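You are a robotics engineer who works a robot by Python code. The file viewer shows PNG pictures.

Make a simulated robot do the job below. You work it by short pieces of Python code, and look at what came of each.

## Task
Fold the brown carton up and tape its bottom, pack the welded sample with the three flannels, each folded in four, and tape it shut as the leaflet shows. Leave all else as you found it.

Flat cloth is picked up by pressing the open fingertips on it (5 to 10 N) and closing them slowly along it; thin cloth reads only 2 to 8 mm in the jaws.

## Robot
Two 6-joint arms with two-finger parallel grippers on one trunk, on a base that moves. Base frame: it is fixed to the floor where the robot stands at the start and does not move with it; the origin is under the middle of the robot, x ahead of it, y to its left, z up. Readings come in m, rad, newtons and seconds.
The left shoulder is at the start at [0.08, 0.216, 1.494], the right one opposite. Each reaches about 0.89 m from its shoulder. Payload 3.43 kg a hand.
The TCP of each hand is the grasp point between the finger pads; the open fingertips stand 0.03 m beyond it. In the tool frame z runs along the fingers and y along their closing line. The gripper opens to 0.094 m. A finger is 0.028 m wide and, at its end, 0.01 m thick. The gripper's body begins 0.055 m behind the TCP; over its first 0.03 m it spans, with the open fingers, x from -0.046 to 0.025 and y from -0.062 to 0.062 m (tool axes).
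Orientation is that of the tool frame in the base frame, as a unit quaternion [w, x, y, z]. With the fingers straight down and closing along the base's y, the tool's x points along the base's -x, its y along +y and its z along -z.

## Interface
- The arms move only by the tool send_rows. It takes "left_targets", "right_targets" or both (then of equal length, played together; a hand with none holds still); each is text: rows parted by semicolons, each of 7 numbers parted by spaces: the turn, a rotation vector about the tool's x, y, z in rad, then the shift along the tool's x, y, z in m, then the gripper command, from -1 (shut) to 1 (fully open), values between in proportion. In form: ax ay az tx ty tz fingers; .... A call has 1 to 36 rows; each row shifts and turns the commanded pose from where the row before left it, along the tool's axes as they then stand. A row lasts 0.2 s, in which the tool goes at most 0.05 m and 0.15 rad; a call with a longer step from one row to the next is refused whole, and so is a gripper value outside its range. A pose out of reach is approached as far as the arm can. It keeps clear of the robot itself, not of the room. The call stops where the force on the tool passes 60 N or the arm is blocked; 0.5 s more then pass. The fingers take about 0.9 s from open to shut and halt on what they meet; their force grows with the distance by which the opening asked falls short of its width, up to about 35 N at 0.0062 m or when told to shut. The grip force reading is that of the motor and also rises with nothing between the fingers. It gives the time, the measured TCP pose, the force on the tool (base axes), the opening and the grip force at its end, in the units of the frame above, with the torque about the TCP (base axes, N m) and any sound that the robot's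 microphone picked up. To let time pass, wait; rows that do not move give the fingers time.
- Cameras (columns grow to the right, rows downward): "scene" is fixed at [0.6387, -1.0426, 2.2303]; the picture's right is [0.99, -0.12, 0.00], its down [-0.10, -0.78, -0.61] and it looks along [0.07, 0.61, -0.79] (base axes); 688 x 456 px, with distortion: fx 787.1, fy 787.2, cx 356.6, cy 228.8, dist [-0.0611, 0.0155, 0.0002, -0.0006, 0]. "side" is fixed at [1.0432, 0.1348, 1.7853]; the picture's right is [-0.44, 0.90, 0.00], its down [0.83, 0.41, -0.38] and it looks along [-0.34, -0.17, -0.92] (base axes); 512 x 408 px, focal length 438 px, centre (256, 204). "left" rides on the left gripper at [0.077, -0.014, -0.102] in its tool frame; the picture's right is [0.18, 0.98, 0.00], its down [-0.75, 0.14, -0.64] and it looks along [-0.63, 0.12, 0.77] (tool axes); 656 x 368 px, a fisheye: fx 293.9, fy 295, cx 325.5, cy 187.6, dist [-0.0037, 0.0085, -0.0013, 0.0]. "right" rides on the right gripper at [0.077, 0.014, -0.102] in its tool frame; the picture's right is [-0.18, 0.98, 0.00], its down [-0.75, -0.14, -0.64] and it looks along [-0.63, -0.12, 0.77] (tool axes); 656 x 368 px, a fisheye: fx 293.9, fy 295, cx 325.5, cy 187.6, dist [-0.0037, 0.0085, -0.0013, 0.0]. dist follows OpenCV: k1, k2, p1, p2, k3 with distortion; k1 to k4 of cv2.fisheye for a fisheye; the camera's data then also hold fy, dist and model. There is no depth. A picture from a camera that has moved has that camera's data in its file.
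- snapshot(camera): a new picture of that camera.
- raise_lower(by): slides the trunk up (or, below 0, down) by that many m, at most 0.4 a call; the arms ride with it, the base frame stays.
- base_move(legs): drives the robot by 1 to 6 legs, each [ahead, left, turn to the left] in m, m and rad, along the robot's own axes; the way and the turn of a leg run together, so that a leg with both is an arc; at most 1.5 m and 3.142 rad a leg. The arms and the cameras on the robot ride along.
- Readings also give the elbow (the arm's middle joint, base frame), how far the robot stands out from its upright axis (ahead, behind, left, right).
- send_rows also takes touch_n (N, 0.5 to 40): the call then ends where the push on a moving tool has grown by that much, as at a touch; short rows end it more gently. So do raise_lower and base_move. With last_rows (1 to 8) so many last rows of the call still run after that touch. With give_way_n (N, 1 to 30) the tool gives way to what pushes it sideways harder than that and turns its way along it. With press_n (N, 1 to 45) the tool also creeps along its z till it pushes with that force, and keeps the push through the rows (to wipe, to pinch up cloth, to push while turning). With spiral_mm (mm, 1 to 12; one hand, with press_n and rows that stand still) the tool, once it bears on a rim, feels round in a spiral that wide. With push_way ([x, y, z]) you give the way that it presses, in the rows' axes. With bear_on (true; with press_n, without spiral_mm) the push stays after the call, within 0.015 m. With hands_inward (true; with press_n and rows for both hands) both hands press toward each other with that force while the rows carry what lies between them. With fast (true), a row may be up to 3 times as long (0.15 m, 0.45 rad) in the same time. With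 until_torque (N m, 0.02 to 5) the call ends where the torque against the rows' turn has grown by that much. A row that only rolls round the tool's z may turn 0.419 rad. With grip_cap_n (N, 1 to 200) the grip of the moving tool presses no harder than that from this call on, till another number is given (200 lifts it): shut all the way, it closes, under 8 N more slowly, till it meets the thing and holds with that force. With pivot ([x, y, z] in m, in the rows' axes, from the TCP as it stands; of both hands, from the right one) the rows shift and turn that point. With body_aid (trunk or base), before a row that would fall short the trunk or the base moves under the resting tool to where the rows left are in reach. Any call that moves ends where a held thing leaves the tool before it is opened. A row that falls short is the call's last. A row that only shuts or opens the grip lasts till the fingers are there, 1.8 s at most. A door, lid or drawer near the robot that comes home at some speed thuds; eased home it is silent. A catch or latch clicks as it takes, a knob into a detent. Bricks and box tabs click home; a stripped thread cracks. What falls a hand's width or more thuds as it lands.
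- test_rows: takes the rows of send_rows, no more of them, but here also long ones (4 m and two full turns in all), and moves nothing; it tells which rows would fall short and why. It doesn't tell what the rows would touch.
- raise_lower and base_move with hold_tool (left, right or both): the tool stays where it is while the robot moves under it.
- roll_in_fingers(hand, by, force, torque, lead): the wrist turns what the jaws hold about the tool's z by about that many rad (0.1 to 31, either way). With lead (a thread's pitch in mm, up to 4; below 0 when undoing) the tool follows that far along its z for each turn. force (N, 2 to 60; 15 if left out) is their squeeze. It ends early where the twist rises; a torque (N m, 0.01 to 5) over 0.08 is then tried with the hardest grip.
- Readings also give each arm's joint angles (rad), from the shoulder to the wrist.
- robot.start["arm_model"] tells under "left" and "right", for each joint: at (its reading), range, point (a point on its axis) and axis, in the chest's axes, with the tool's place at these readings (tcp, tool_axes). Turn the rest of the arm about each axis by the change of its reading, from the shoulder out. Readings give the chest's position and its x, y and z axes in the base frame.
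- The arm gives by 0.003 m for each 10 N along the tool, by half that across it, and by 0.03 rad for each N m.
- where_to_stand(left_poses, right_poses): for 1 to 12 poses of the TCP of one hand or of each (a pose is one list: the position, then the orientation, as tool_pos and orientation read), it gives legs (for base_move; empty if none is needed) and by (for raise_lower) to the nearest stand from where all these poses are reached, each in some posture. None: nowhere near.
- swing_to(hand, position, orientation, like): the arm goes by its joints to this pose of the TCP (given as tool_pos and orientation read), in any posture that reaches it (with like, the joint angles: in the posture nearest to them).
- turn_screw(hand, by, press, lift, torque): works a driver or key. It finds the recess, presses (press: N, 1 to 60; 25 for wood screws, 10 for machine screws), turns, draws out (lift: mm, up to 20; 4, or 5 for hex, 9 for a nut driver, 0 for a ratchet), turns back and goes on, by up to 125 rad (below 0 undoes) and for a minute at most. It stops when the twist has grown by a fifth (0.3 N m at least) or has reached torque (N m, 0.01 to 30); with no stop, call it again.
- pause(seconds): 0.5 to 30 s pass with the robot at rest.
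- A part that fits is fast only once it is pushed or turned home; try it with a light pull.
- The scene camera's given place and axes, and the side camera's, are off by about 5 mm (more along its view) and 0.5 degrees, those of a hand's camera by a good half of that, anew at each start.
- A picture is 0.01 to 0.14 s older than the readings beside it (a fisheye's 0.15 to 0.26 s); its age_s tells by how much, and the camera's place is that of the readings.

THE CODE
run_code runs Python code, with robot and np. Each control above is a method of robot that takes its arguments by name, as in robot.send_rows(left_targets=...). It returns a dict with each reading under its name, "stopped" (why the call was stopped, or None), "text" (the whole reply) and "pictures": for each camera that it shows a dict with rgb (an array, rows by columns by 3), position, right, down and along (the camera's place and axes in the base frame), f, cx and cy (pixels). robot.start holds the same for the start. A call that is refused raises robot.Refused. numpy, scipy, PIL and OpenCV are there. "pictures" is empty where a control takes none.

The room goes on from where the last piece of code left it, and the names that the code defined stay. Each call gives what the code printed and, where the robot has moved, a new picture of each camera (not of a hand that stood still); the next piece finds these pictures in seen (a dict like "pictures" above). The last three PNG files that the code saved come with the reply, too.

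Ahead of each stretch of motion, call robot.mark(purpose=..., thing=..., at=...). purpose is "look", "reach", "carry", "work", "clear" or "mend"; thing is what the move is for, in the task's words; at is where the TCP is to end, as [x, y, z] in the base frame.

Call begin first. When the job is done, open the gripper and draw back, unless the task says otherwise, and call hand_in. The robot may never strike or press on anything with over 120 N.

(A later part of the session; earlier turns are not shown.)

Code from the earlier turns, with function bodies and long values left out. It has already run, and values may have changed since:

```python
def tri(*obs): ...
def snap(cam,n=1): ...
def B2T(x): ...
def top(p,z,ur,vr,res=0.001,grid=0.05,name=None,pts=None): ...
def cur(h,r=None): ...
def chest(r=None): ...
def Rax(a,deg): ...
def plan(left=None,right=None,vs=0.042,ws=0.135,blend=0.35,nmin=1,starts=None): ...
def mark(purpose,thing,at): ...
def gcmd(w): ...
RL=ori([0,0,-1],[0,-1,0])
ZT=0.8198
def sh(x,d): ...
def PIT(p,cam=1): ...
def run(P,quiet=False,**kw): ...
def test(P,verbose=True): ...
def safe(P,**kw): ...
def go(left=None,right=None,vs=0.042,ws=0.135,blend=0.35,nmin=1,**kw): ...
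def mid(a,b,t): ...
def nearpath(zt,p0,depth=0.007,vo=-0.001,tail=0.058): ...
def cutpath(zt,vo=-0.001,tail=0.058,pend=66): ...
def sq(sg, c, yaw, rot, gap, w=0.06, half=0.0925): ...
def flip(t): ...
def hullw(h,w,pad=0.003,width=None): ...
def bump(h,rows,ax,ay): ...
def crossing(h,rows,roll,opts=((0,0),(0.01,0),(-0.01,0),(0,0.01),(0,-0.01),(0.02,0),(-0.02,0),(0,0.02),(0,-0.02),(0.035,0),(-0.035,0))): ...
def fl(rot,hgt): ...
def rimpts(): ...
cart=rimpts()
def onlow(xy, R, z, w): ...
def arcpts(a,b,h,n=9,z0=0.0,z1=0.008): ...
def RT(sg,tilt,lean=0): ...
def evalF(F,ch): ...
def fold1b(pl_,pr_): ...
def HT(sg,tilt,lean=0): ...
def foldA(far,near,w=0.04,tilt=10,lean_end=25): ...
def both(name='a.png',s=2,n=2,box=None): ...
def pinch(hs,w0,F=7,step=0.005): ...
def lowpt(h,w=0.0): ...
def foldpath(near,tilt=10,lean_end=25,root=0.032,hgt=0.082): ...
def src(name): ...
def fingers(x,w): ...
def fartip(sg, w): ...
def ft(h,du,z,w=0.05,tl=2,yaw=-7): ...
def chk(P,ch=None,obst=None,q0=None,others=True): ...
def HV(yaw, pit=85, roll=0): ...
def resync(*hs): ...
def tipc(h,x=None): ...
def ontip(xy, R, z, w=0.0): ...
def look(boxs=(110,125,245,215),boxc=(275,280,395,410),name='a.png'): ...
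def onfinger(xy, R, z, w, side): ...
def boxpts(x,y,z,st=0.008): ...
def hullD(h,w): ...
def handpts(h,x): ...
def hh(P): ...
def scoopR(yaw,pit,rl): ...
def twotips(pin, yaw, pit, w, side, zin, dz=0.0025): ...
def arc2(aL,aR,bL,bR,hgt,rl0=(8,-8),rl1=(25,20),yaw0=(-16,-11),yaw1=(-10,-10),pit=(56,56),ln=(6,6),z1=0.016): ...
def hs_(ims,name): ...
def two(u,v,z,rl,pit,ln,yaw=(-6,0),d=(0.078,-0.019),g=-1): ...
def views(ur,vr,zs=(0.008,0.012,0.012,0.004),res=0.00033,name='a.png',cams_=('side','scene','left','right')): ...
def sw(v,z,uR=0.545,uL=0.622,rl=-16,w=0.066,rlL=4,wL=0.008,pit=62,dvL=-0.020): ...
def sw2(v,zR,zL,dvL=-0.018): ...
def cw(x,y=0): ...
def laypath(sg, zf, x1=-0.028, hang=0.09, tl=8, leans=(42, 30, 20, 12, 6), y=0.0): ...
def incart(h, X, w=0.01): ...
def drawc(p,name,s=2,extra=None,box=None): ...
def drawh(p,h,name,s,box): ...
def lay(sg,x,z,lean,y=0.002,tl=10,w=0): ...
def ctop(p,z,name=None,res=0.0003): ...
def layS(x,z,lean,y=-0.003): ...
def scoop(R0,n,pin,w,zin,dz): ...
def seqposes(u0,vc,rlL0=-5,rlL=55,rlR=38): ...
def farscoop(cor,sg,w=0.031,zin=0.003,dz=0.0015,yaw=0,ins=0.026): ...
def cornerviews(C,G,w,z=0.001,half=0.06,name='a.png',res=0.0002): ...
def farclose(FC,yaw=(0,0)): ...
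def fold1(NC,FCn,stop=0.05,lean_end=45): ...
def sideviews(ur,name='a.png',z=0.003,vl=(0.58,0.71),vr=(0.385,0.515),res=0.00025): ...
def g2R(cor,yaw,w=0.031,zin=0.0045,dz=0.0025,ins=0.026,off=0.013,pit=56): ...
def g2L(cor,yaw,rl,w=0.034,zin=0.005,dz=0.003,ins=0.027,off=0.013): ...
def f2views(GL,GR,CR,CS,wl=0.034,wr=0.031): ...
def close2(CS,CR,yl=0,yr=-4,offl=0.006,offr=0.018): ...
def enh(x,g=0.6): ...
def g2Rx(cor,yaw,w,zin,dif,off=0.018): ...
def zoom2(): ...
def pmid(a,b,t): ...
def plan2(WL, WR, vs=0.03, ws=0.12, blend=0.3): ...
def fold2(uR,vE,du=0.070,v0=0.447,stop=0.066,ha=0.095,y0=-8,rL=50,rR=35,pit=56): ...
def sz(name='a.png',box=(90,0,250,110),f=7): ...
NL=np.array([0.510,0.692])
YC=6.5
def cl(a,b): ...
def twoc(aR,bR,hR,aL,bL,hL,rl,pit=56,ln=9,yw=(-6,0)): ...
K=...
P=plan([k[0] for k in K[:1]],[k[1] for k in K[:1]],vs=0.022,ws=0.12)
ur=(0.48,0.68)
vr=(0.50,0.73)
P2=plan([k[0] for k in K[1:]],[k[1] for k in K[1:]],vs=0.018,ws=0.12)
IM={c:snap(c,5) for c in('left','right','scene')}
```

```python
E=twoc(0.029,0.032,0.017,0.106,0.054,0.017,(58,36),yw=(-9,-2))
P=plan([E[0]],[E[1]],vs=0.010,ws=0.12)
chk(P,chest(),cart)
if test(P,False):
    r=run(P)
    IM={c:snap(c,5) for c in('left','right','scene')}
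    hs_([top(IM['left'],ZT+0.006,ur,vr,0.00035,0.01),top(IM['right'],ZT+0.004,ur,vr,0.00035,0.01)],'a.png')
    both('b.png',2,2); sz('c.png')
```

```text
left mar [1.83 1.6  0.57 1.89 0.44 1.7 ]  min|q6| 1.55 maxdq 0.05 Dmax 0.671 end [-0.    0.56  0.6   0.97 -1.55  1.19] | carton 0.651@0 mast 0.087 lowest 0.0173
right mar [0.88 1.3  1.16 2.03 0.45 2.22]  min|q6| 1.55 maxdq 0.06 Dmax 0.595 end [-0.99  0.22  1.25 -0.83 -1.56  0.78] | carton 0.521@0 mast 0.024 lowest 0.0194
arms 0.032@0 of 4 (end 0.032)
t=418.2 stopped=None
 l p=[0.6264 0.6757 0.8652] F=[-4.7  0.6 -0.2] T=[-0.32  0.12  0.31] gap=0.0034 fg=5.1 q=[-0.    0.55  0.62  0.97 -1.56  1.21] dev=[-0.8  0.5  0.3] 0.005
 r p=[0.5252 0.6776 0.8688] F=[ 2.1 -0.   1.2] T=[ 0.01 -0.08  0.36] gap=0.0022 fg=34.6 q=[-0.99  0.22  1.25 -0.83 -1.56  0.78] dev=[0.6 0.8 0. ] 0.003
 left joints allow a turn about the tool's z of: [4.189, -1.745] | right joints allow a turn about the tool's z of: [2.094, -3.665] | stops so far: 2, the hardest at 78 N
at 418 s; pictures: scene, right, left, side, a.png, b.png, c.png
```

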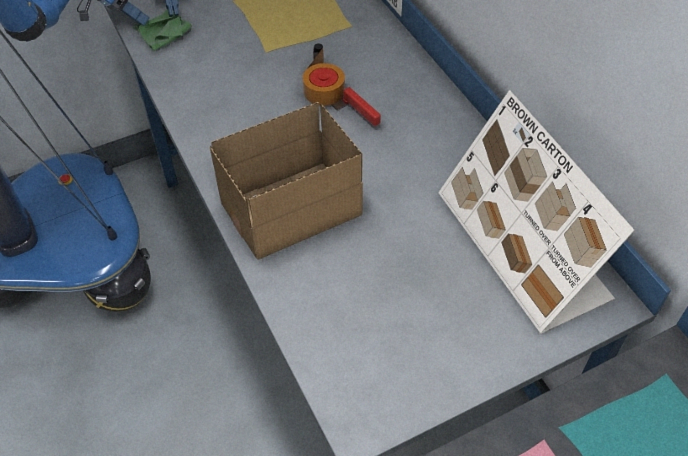

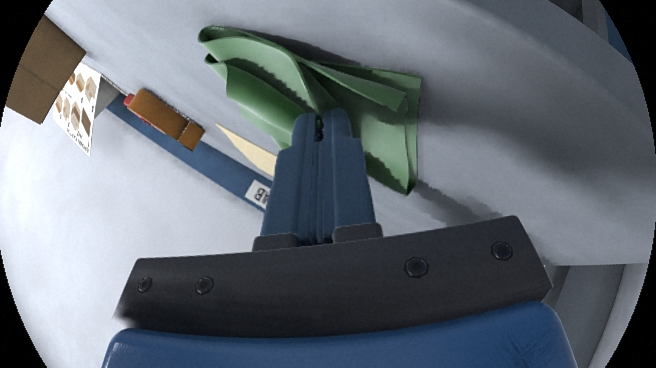

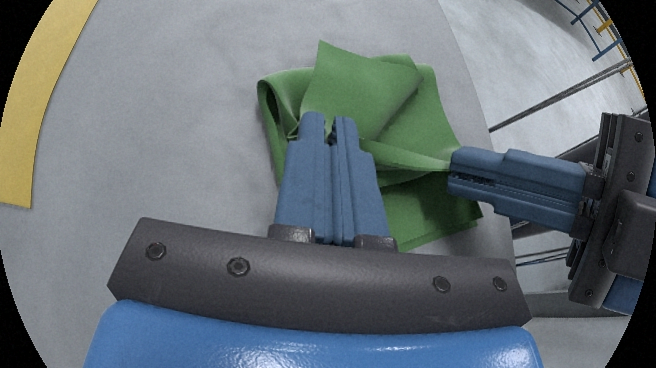

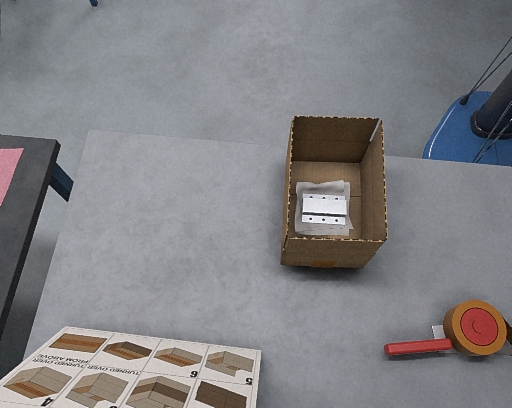

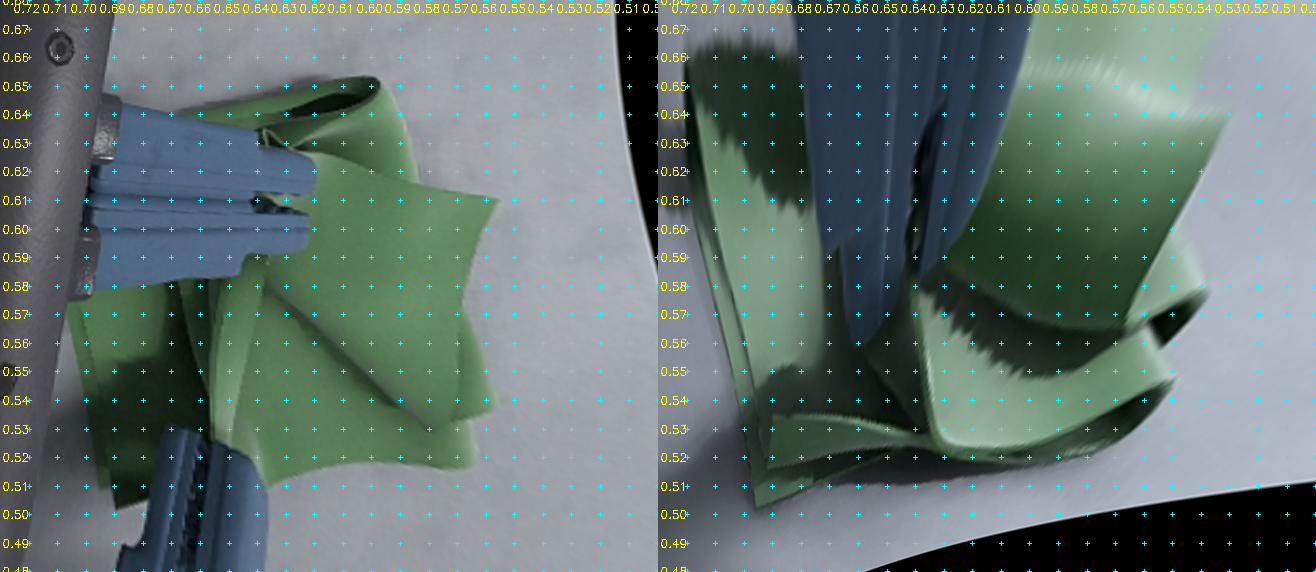

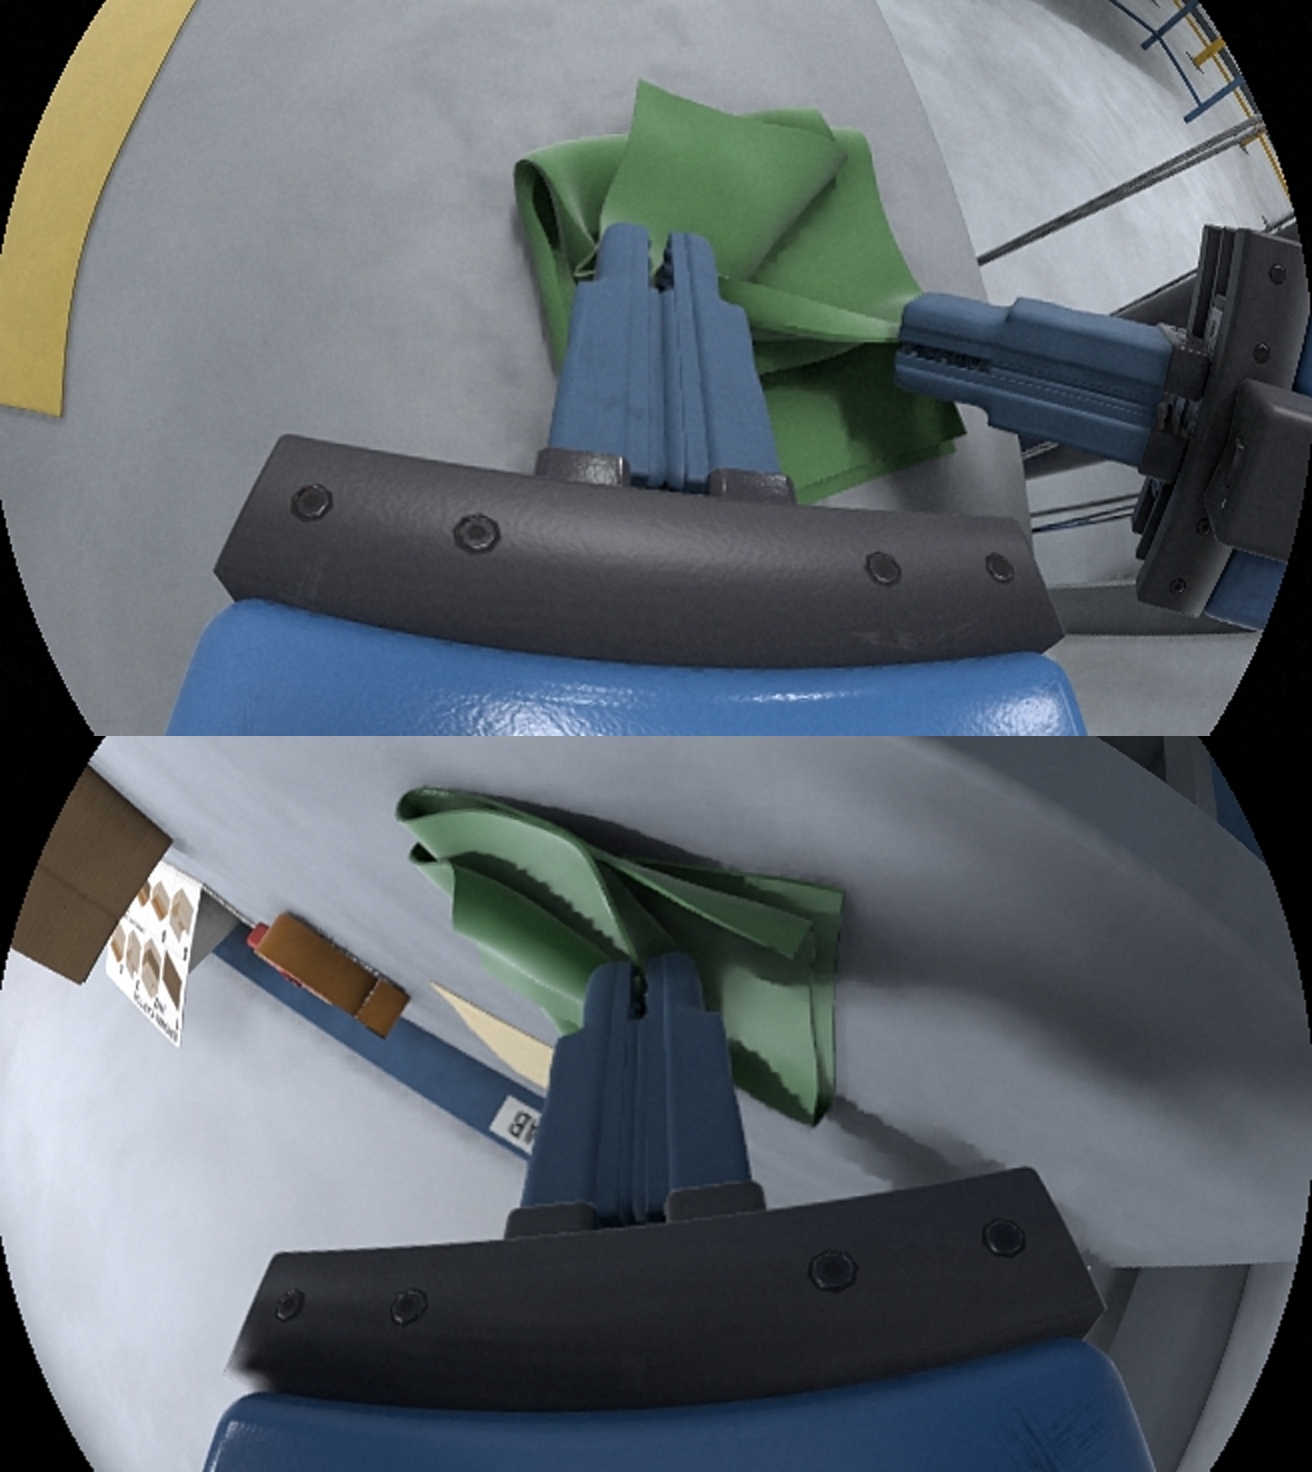

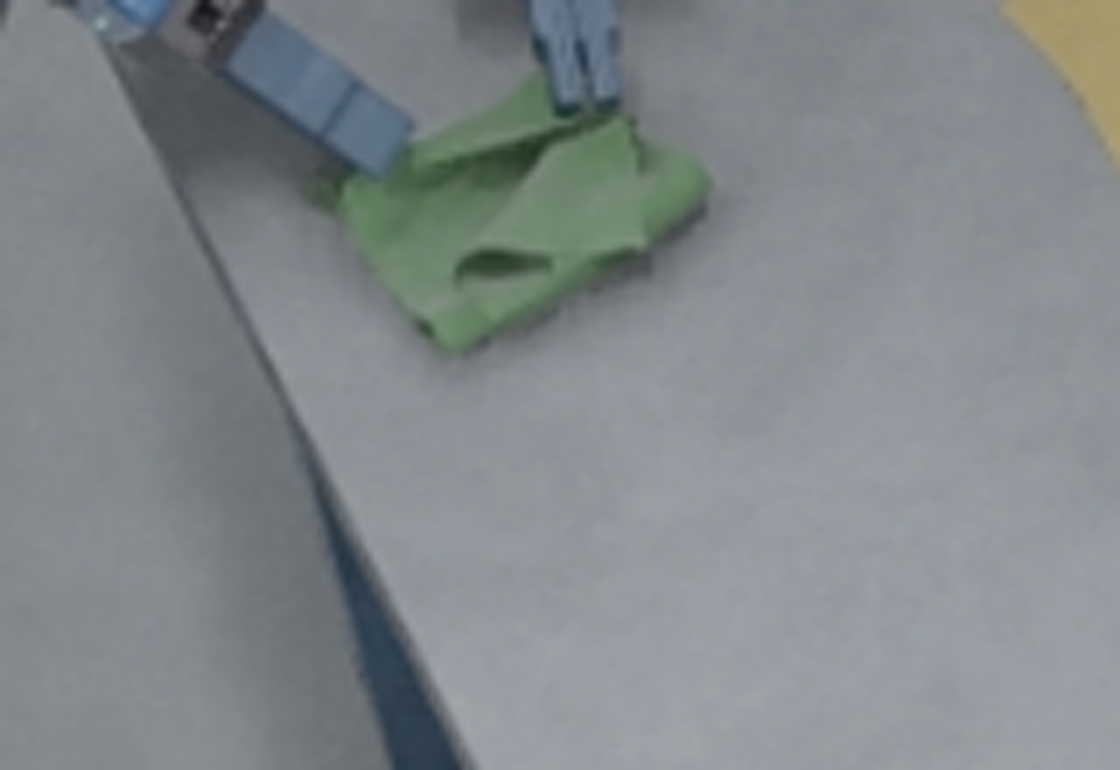

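```python
X,e=tri((IM['left'],(320,39.5)),(IM['scene'],(182.1,34.8))); print(B2T(X)-[0,0,ZT],e)
X,e=tri((IM['left'],(320,39.5)),(IM['right'],(241,115))); print(B2T(X)-[0,0,ZT],e)
def earpose(M,yaw=22,pit=80,roll=38,w=0.036,back=0):
    R=HV(yaw,pit,roll); return (np.array(M)+[0,0,ZT]-R[:,2]*(0.03+back),R,gcmd(w) if w>0 else -1)
M=np.array([0.608,0.586,0.020])
s0=cur('right')
W=[(s0[0]+[0,0.002,0.001],s0[1],gcmd(0.018))]*3
Hov=earpose(M,back=0.035)
W2=[(s0[0]+[-0.010,0.020,0.018],s0[1],gcmd(0.018)),(s0[0]+[-0.012,0.008,0.050],mid(s0[1],Hov[1],0.1),gcmd(0.022)),(np.array([0.545,0.585,0.925]),mid(s0[1],Hov[1],0.6),gcmd(0.03)),Hov]
P=plan(None,W2,vs=0.03,starts={'right':W[-1]})
P={'right':W+P['right']}
print(len(P['right']),hh({'left':[cur('left')+(-1,)]*len(P['right']),'right':P['right']}))
chk({'right':P['right']+[earpose(M)]},chest(),cart); print(test({'right':P['right']+[earpose(M)]}))
print([round(min(f[:,2].min() for f in fingers(x,(x[2]+1)*0.047))-ZT,3) for x in P['right']+[earpose(M)]])
```

```text
[0.6147 0.5713 0.0208] [0.0005, 0.0005]
[0.6145 0.5723 0.0207] [0.0007, 0.0007]
16 [0.041 0.041 0.041 0.047 0.052 0.05  0.052 0.058 0.062 0.066 0.068 0.065 0.06  0.059 0.061 0.063]
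right mar [0.85 1.15 0.69 2.03 0.36 2.22]  min|q6| 1.53 maxdq 0.22 Dmax 0.601 end [-0.06  0.28  1.21  0.68 -1.53 -0.29] | carton 0.400@15 mast 0.020 lowest 0.0037
arms 0.010@5 of 17 (end 0.031)
TEST: right hand would fall short: row 4, 5 (row 4: the arm would meet the robot's body; short by 0.009 m and 0.0 rad; another posture of the arm reaches the last pose; with body_aid the robot looks for a place from which the rows are in reach)
False
[np.float64(0.015), np.float64(0.015), np.float64(0.015), np.float64(0.022), np.float64(0.039), np.float64(0.061), np.float64(0.063), np.float64(0.065), np.float64(0.068), np.float64(0.071), np.float64(0.067), np.float64(0.06), np.float64(0.05), np.float64(0.041), np.float64(0.034), np.float64(0.031), np.float64(0.004)]
at 418 s; pictures: scene, side
```

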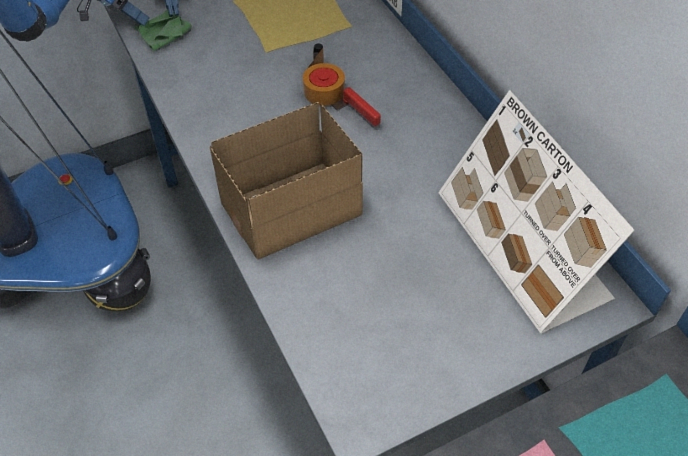

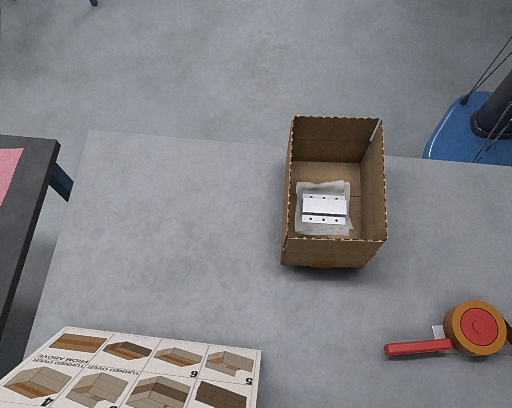

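```python
M=np.array([0.6055,0.592,0.021]); Hov=earpose(M,back=0.04)
t0=tipc('right')
def attip(t,R,w): return (np.array(t)-R[:,2]*0.03,R,gcmd(w) if w>0 else -1)
Rr=lambda rl,yw=4.5,pit=56:Rax('z',yw)@Rax('u',-rl)@PIT(pit)
W=[(s0[0]+[0,0.001,0.001],s0[1],gcmd(0.018))]*3
W2=[attip(t0+[-0.006,0.018,0.015],Rr(28),0.018),attip(t0+[-0.006,0.016,0.040],Rr(20),0.02),attip([0.565,0.60,ZT+0.075],mid(Rr(20),Hov[1],0.55),0.03),Hov]
P={'right':W+plan(None,W2,vs=0.03,starts={'right':W[-1]})['right']}
print(len(P['right']),hh({'left':[cur('left')+(-1,)]*len(P['right']),'right':P['right']}).min())
mark('mend','green flannel',earpose(M)[0])
r=safe(P)
IM={c:snap(c,5) for c in('left','right','scene')}
hs_([top(IM['left'],ZT+0.006,ur,vr,0.00035,0.01),top(IM['right'],ZT+0.008,ur,vr,0.00035,0.01)],'a.png')
both('b.png',2,2); sz('c.png')
```

```text
16 0.041
t=422.0 stopped=None
 r p=[0.6107 0.549  0.8959] F=[-0.   1.6  0.8] T=[-0.09  0.07 -0.05] gap=0.0371 fg=0.1 q=[-0.02  0.27  1.34  0.68 -1.65 -0.26] dev=[0.5 0.9 0.8] 0.007
 right joints allow a turn about the tool's z of: [3.142, -2.618] | stops so far: 2, the hardest at 78 N
at 422 s; pictures: scene, right, side, a.png, b.png, c.png
```

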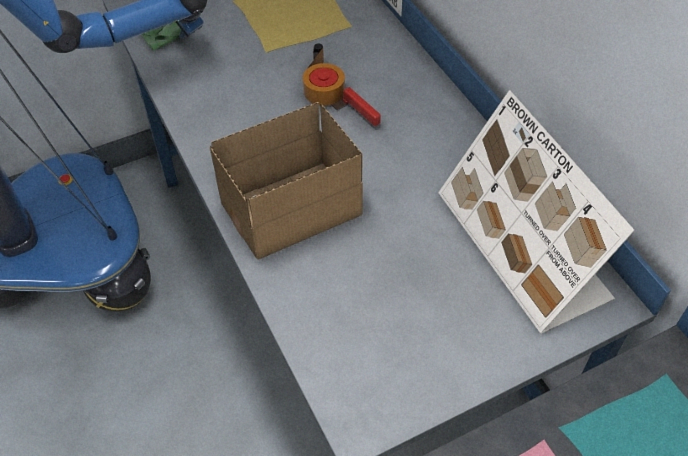

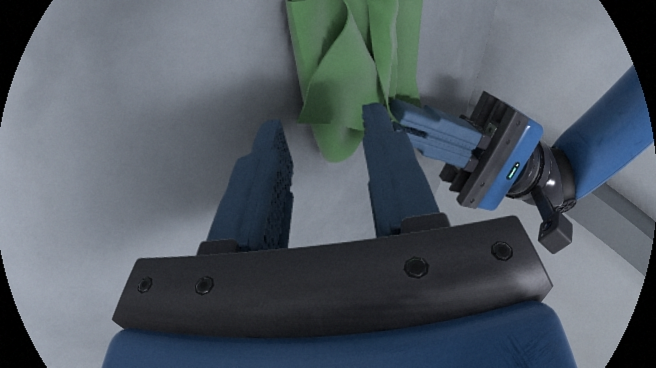

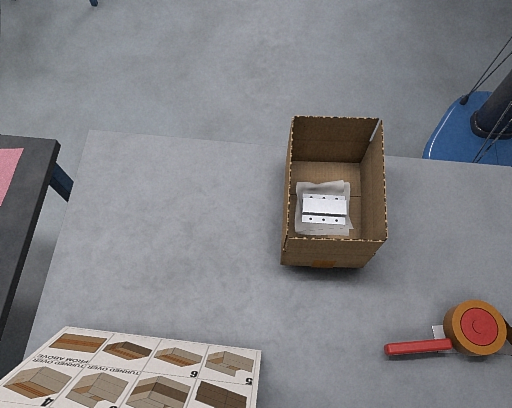

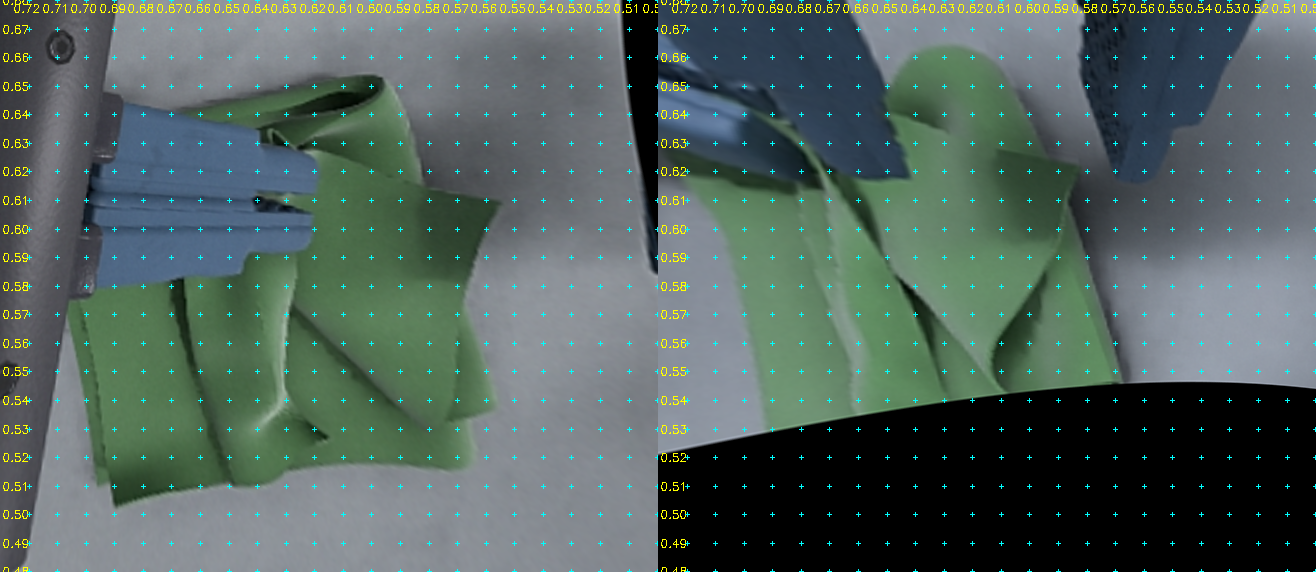

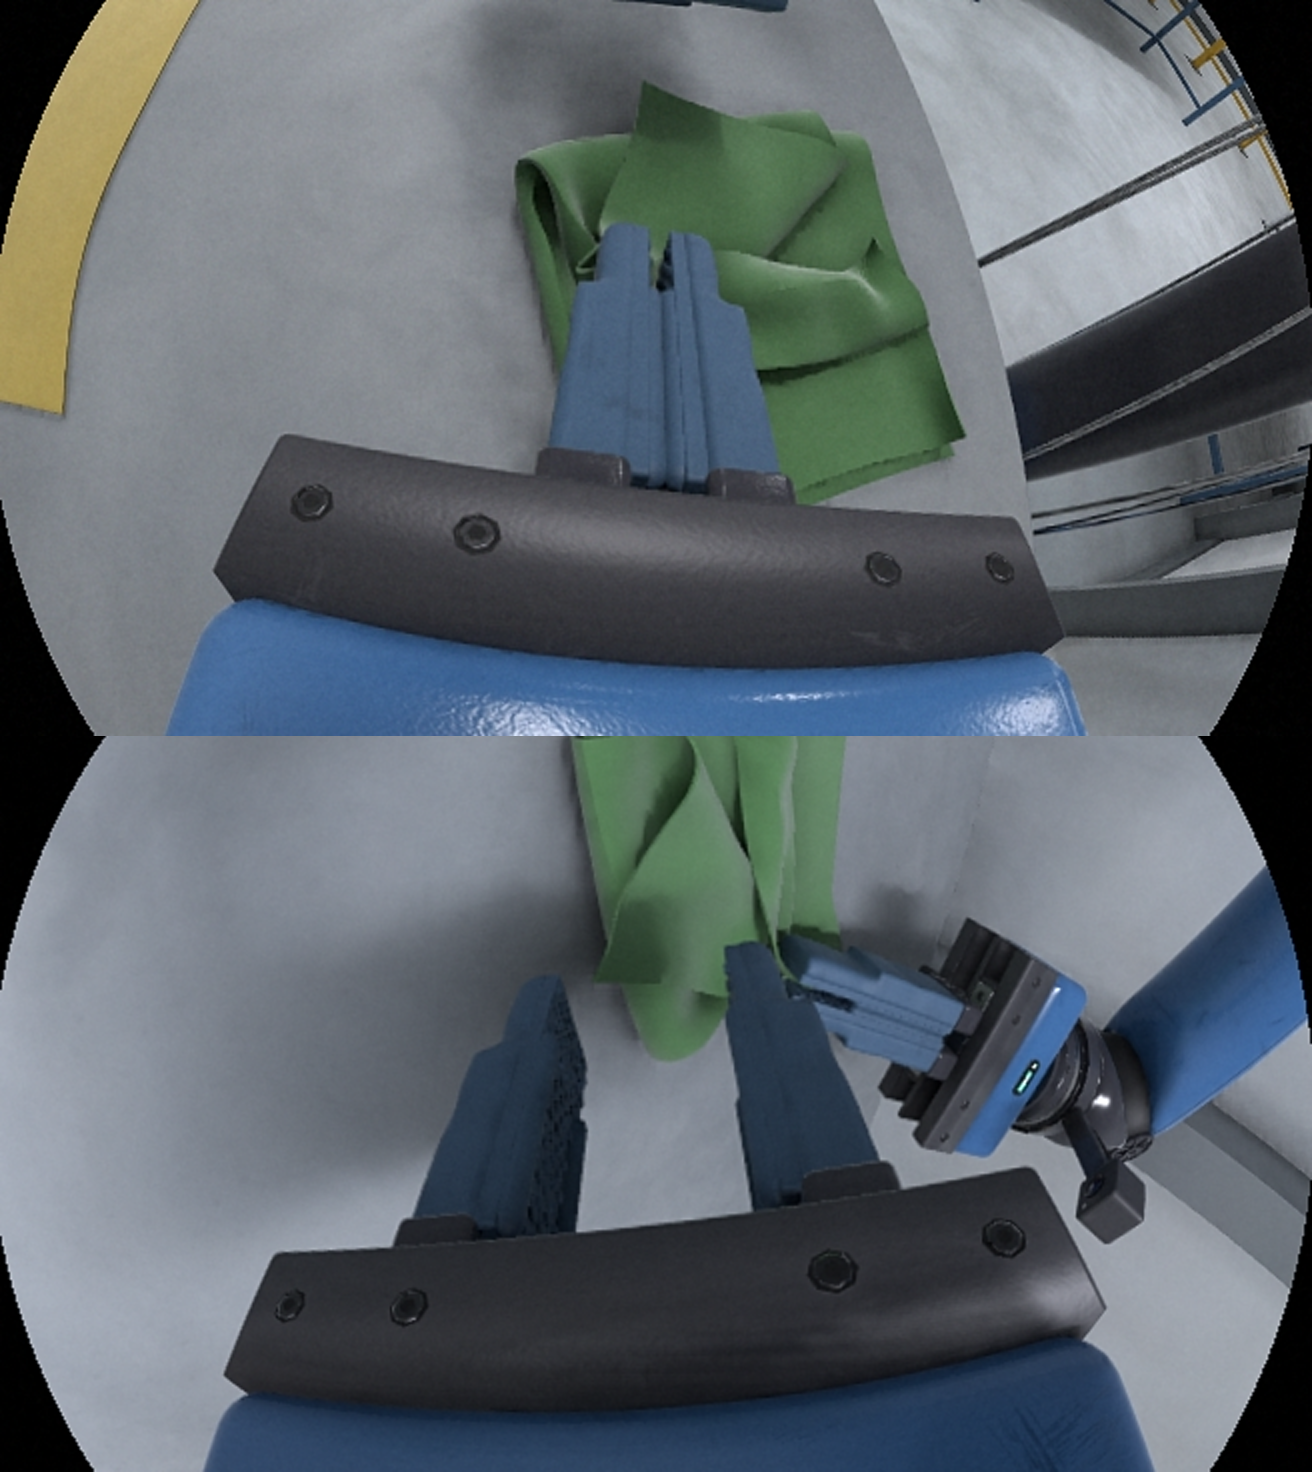

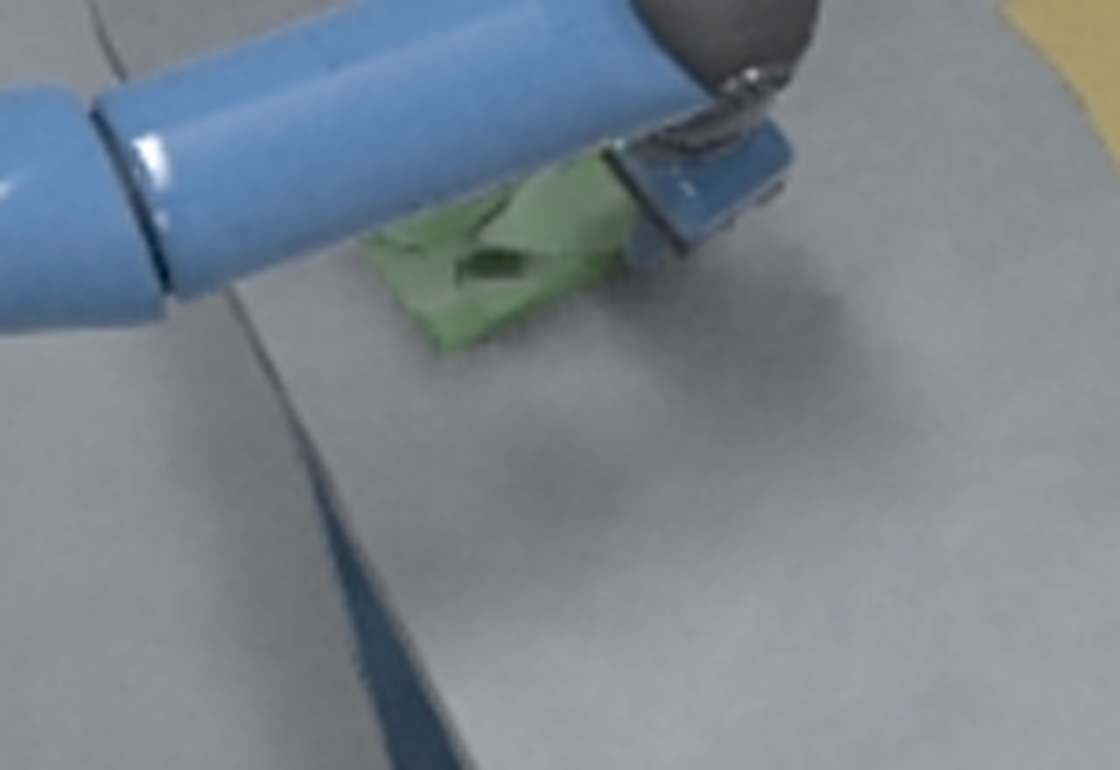

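```python
RA=HV(15,84,30)
An=ontip((0.636,0.607),RA,ZT+0.0095,0.008)
P=plan(None,[sh(An,(0,-0.012,0.028)),An],vs=0.018)
print(hh({'left':[cur('left')+(-1,)]*len(P['right']),'right':P['right']}))
mark('mend','green flannel',An[0])
r=safe(P)
r=run({'right':[An]*2},press_n=4,bear_on=True)
print([f[:,2].min()-ZT for f in fingers(cur('right'),0.008)])
IM={c:snap(c,5) for c in('left','right','scene')}
both('b.png',2,2)
```

```text
[0.055 0.046 0.038 0.031 0.029]
t=423.3 stopped=None
 r p=[0.6374 0.5918 0.8613] F=[-0.4  0.   2. ] T=[-0.23  0.21 -0.09] gap=0.0083 fg=0.1 q=[-0.16  0.36  1.16  0.53 -1.46 -0.11] dev=[0.6 0.1 0.3] 0.005
 right joints allow a turn about the tool's z of: [2.967, -2.793] | stops so far: 2, the hardest at 78 N
t=424.1 stopped=None
 r p=[0.6368 0.5923 0.8596] F=[-0.2  0.2  2.2] T=[-0.1   0.22  0.01] gap=0.0083 fg=0.1 q=[-0.16  0.36  1.15  0.53 -1.46 -0.11]
 right joints allow a turn about the tool's z of: [2.967, -2.793] | stops so far: 2, the hardest at 78 N
[np.float64(0.01521088628999867), np.float64(0.008148453624732488)]
at 424 s; pictures: scene, right, side, b.png
```

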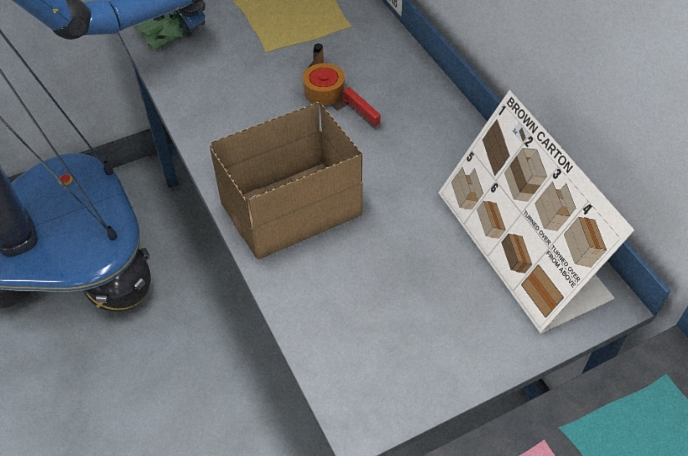

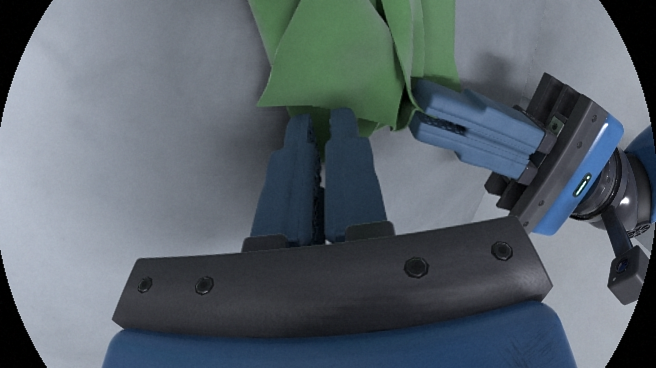

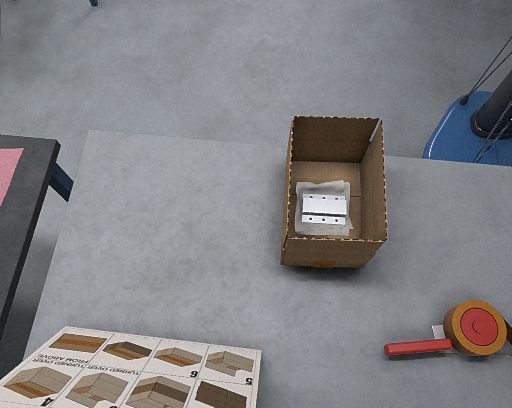

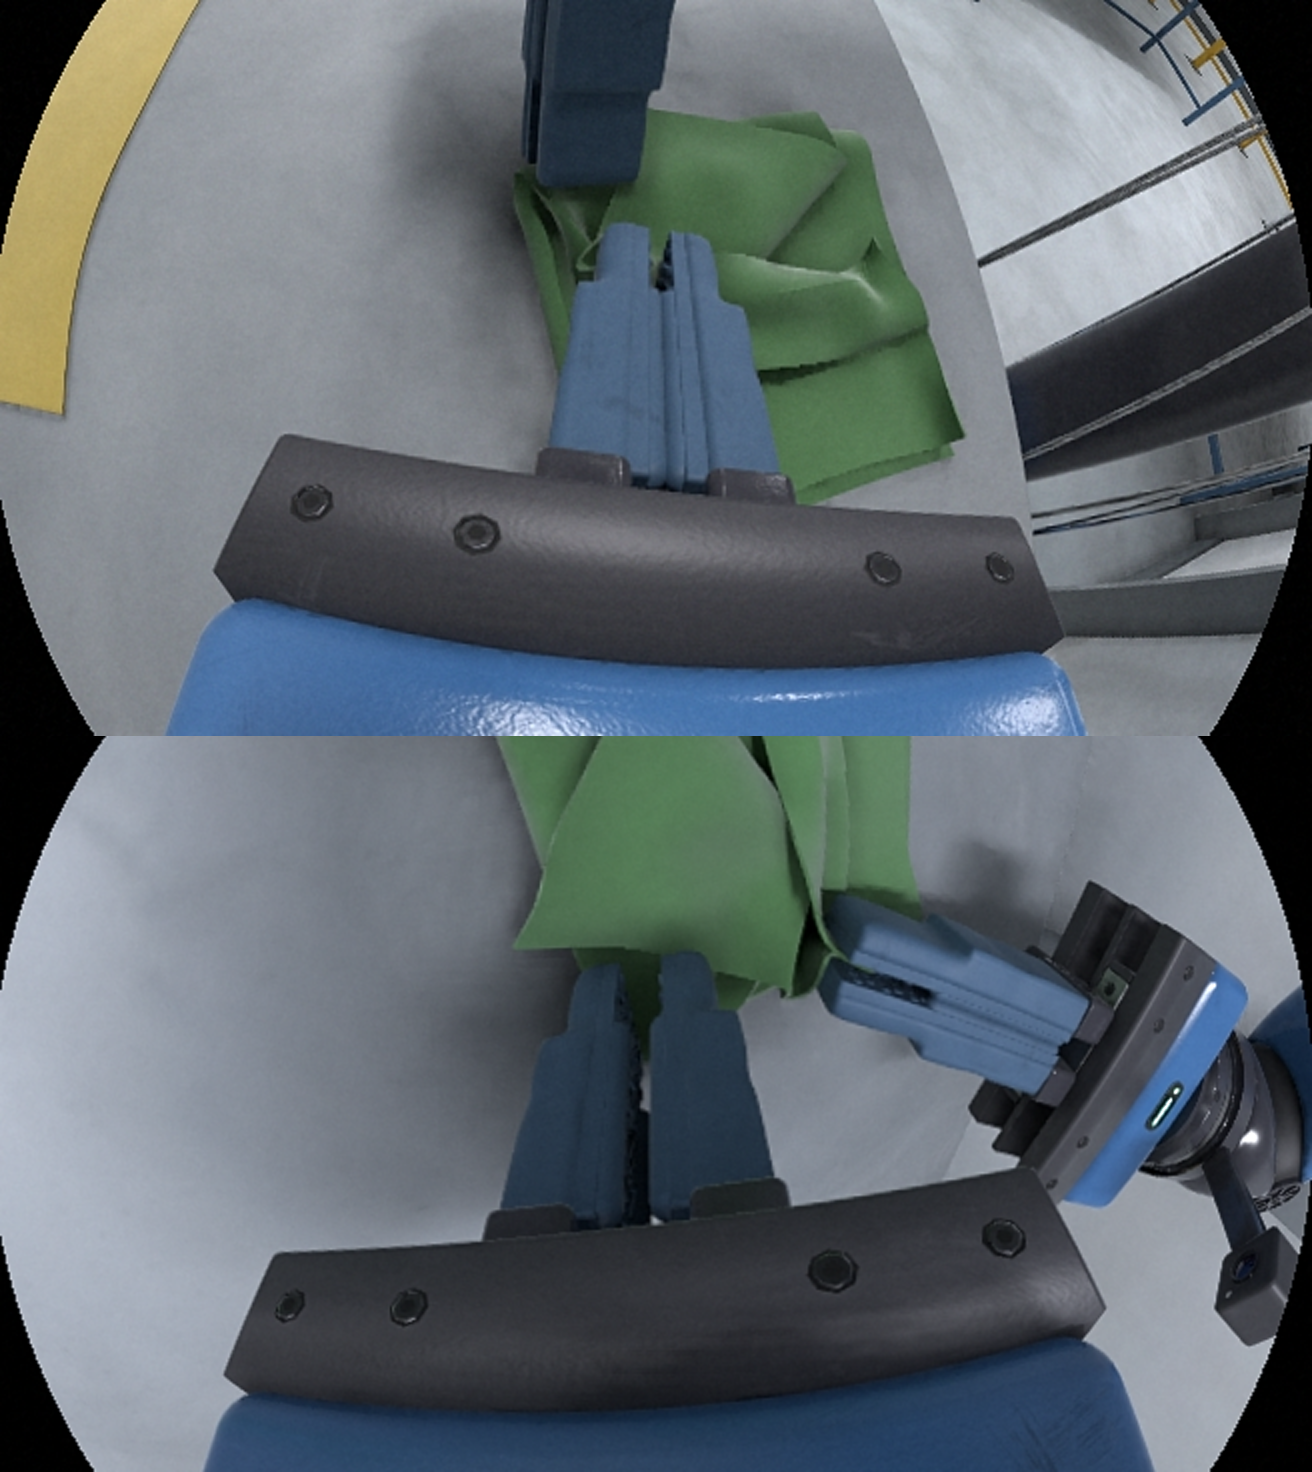

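```python
RLn=cur('left')[1]; t0=tipc('left'); print(t0)
W=[ontip((0.622,t0[1]+0.014),RLn,ZT+0.030),ontip((0.621,t0[1]+0.038),RLn,ZT+0.020)]
r=go(W,None,vs=0.010)
print(r['right_wrist_force'])
IM={c:snap(c,5) for c in('left','right','scene')}
vr=(0.53,0.76)
hs_([top(IM['left'],ZT+0.008,ur,vr,0.00035,0.01),top(IM['right'],ZT+0.008,ur,vr,0.00035,0.01)],'a.png')
both('b.png',2,2)
```

```text
[0.6214 0.6506 0.8496]
t=426.0 stopped=None
 l p=[0.6265 0.7143 0.8682] F=[-0.8  0.8 -1.4] T=[-0.23  0.13  0.35] gap=0.0034 fg=4.7 q=[ 0.08  0.56  0.62  0.95 -1.62  1.17] dev=[-0.3  0.8  0.3] 0.000
 left joints allow a turn about the tool's z of: [4.189, -1.745] | stops so far: 2, the hardest at 78 N
[0.2, -0.1, 1.2]
at 426 s; pictures: scene, left, side, a.png, b.png
```

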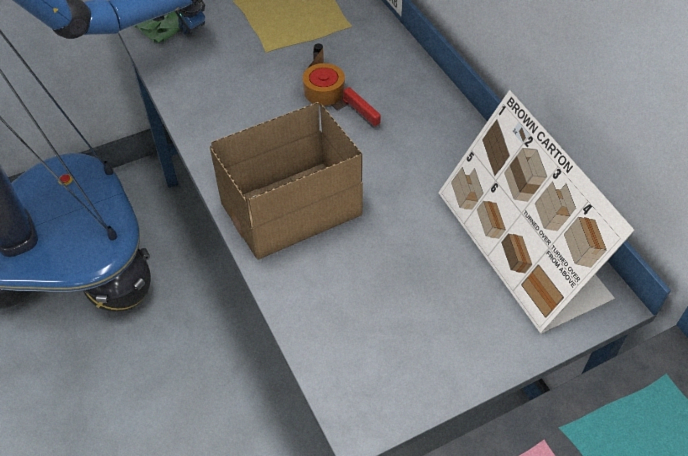

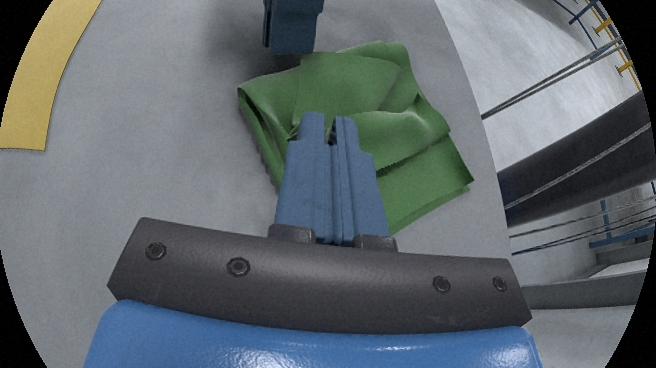

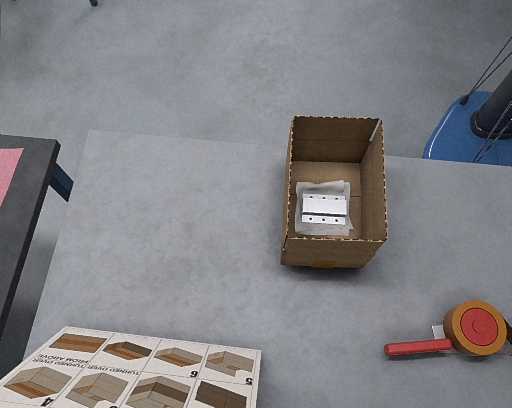

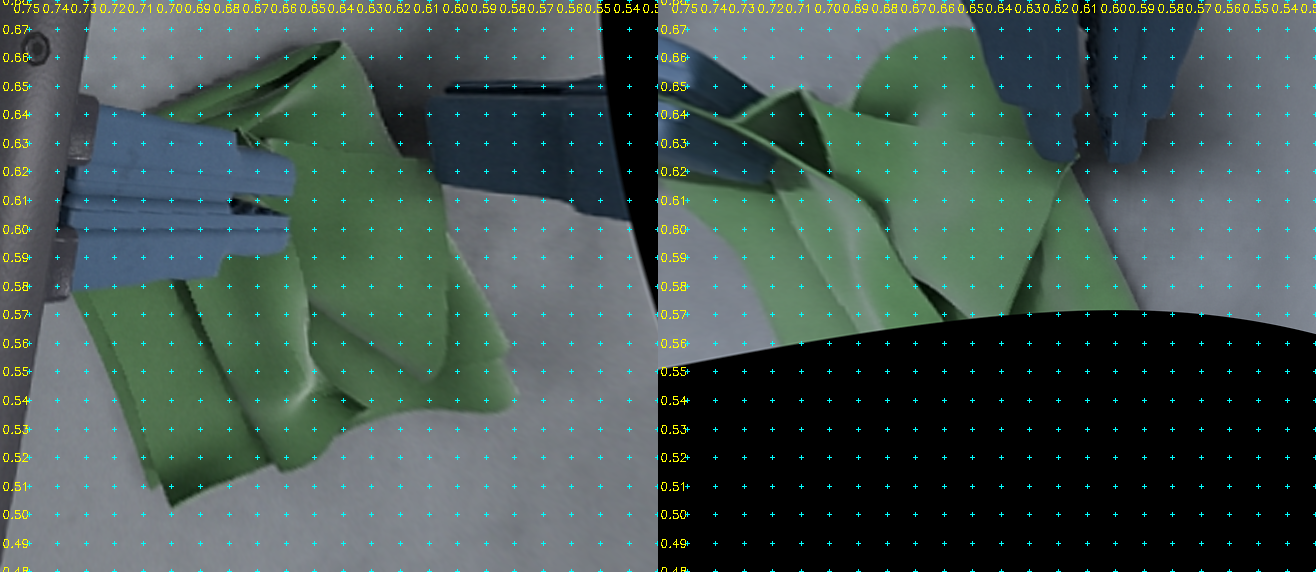

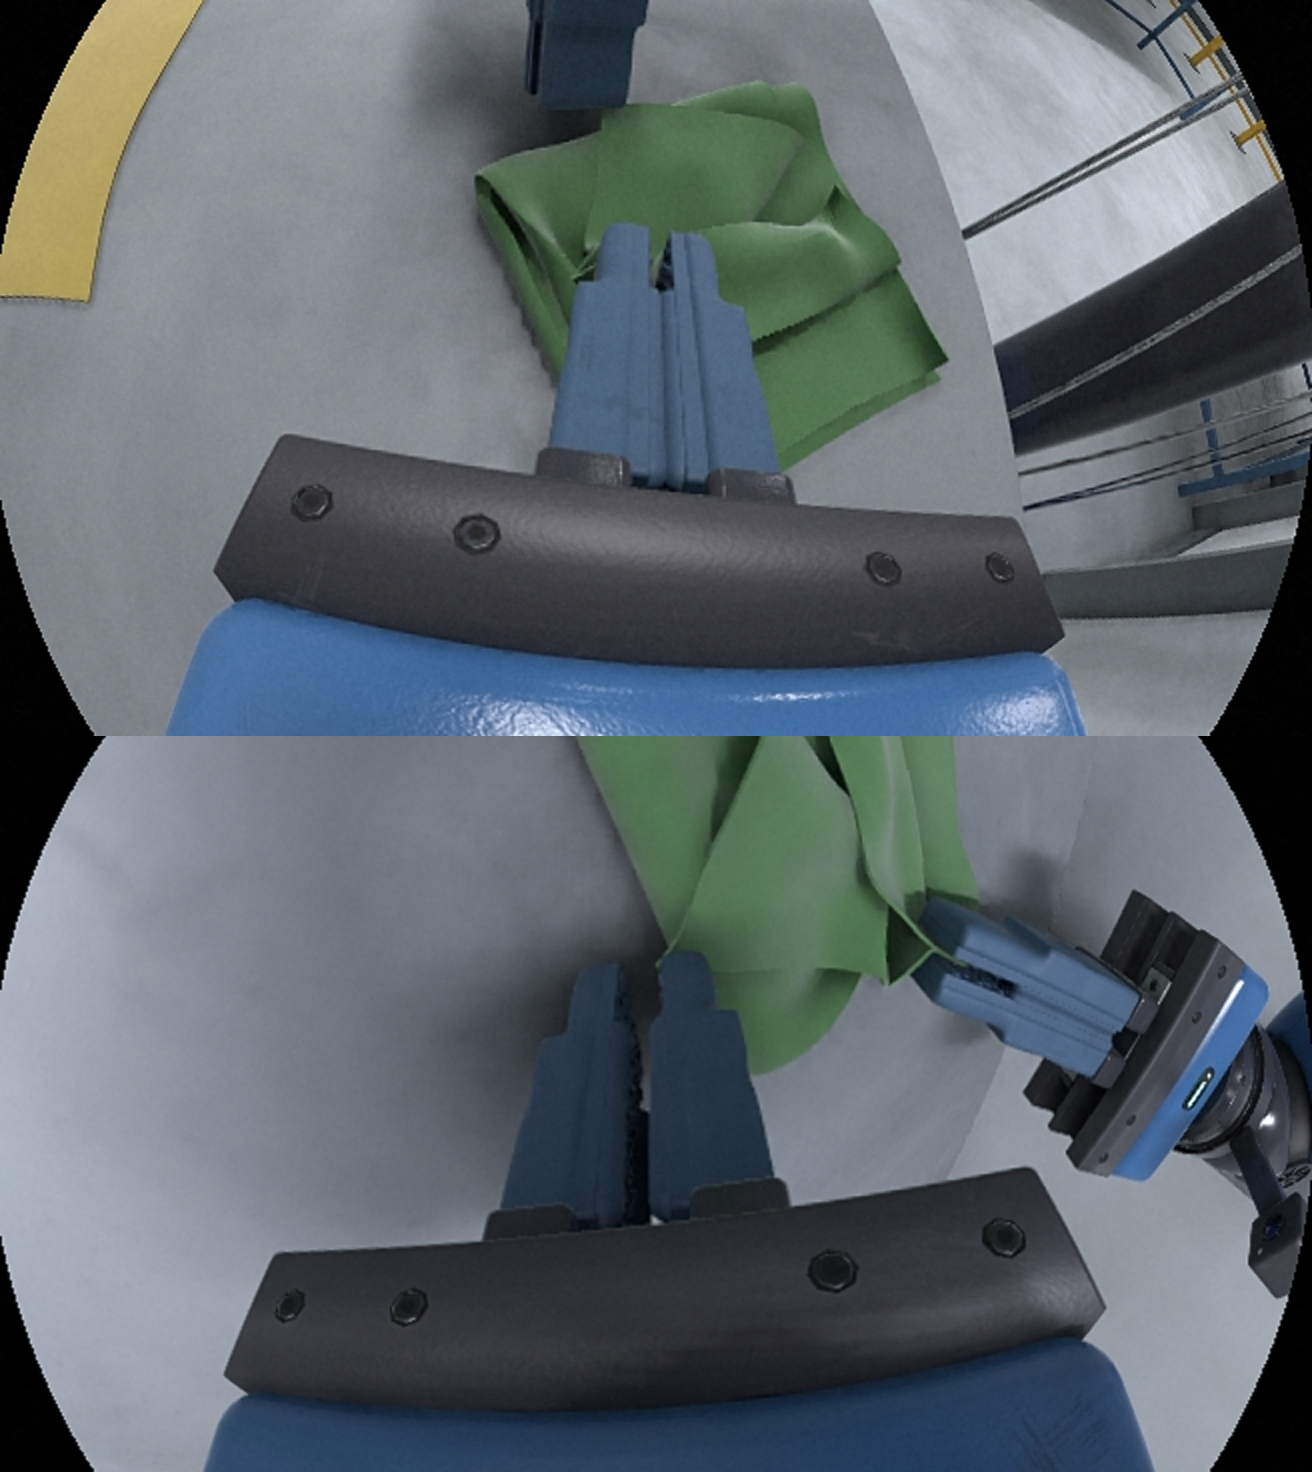

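```python
RA=HV(25,87,33)
An=ontip((0.641,0.648),RA,ZT+0.0075,0)
c0=cur('right')+(gcmd(0.008),); resync('right')
W=[sh(c0,(0.006,0.0,0.020)),sh(An,(0.002,-0.008,0.020)),An]
P=plan(None,W,vs=0.016)
print(hh({'left':[cur('left')+(-1,)]*len(P['right']),'right':P['right']}), [f[f[:,2].argmin()] for f in fingers(An,0.002)])
mark('mend','green flannel',An[0])
r=safe(P,quiet=True)
r=run({'right':[An]*5},press_n=6,bear_on=True)
print([f[:,2].min()-ZT for f in fingers(cur('right'),0.002)])
both('b.png',2,2)
```

```text
[0.064 0.063 0.056 0.045 0.037 0.035 0.033] [array([0.6275, 0.644 , 0.8334]), array([0.6307, 0.6369, 0.8289])]
t=429.4 stopped=None
 r p=[0.6456 0.6352 0.8542] F=[ 0.9 -0.5  4.7] T=[-0.    0.08 -0.03] gap=0.0000 fg=25.3 q=[-0.22  0.55  0.82  0.58 -1.44 -0.28]
 right joints allow a turn about the tool's z of: [3.142, -2.618] | stops so far: 2, the hardest at 78 N
[np.float64(0.009636835204080652), np.float64(0.005157901880356253)]
at 429 s; pictures: scene, right, side, b.png
```

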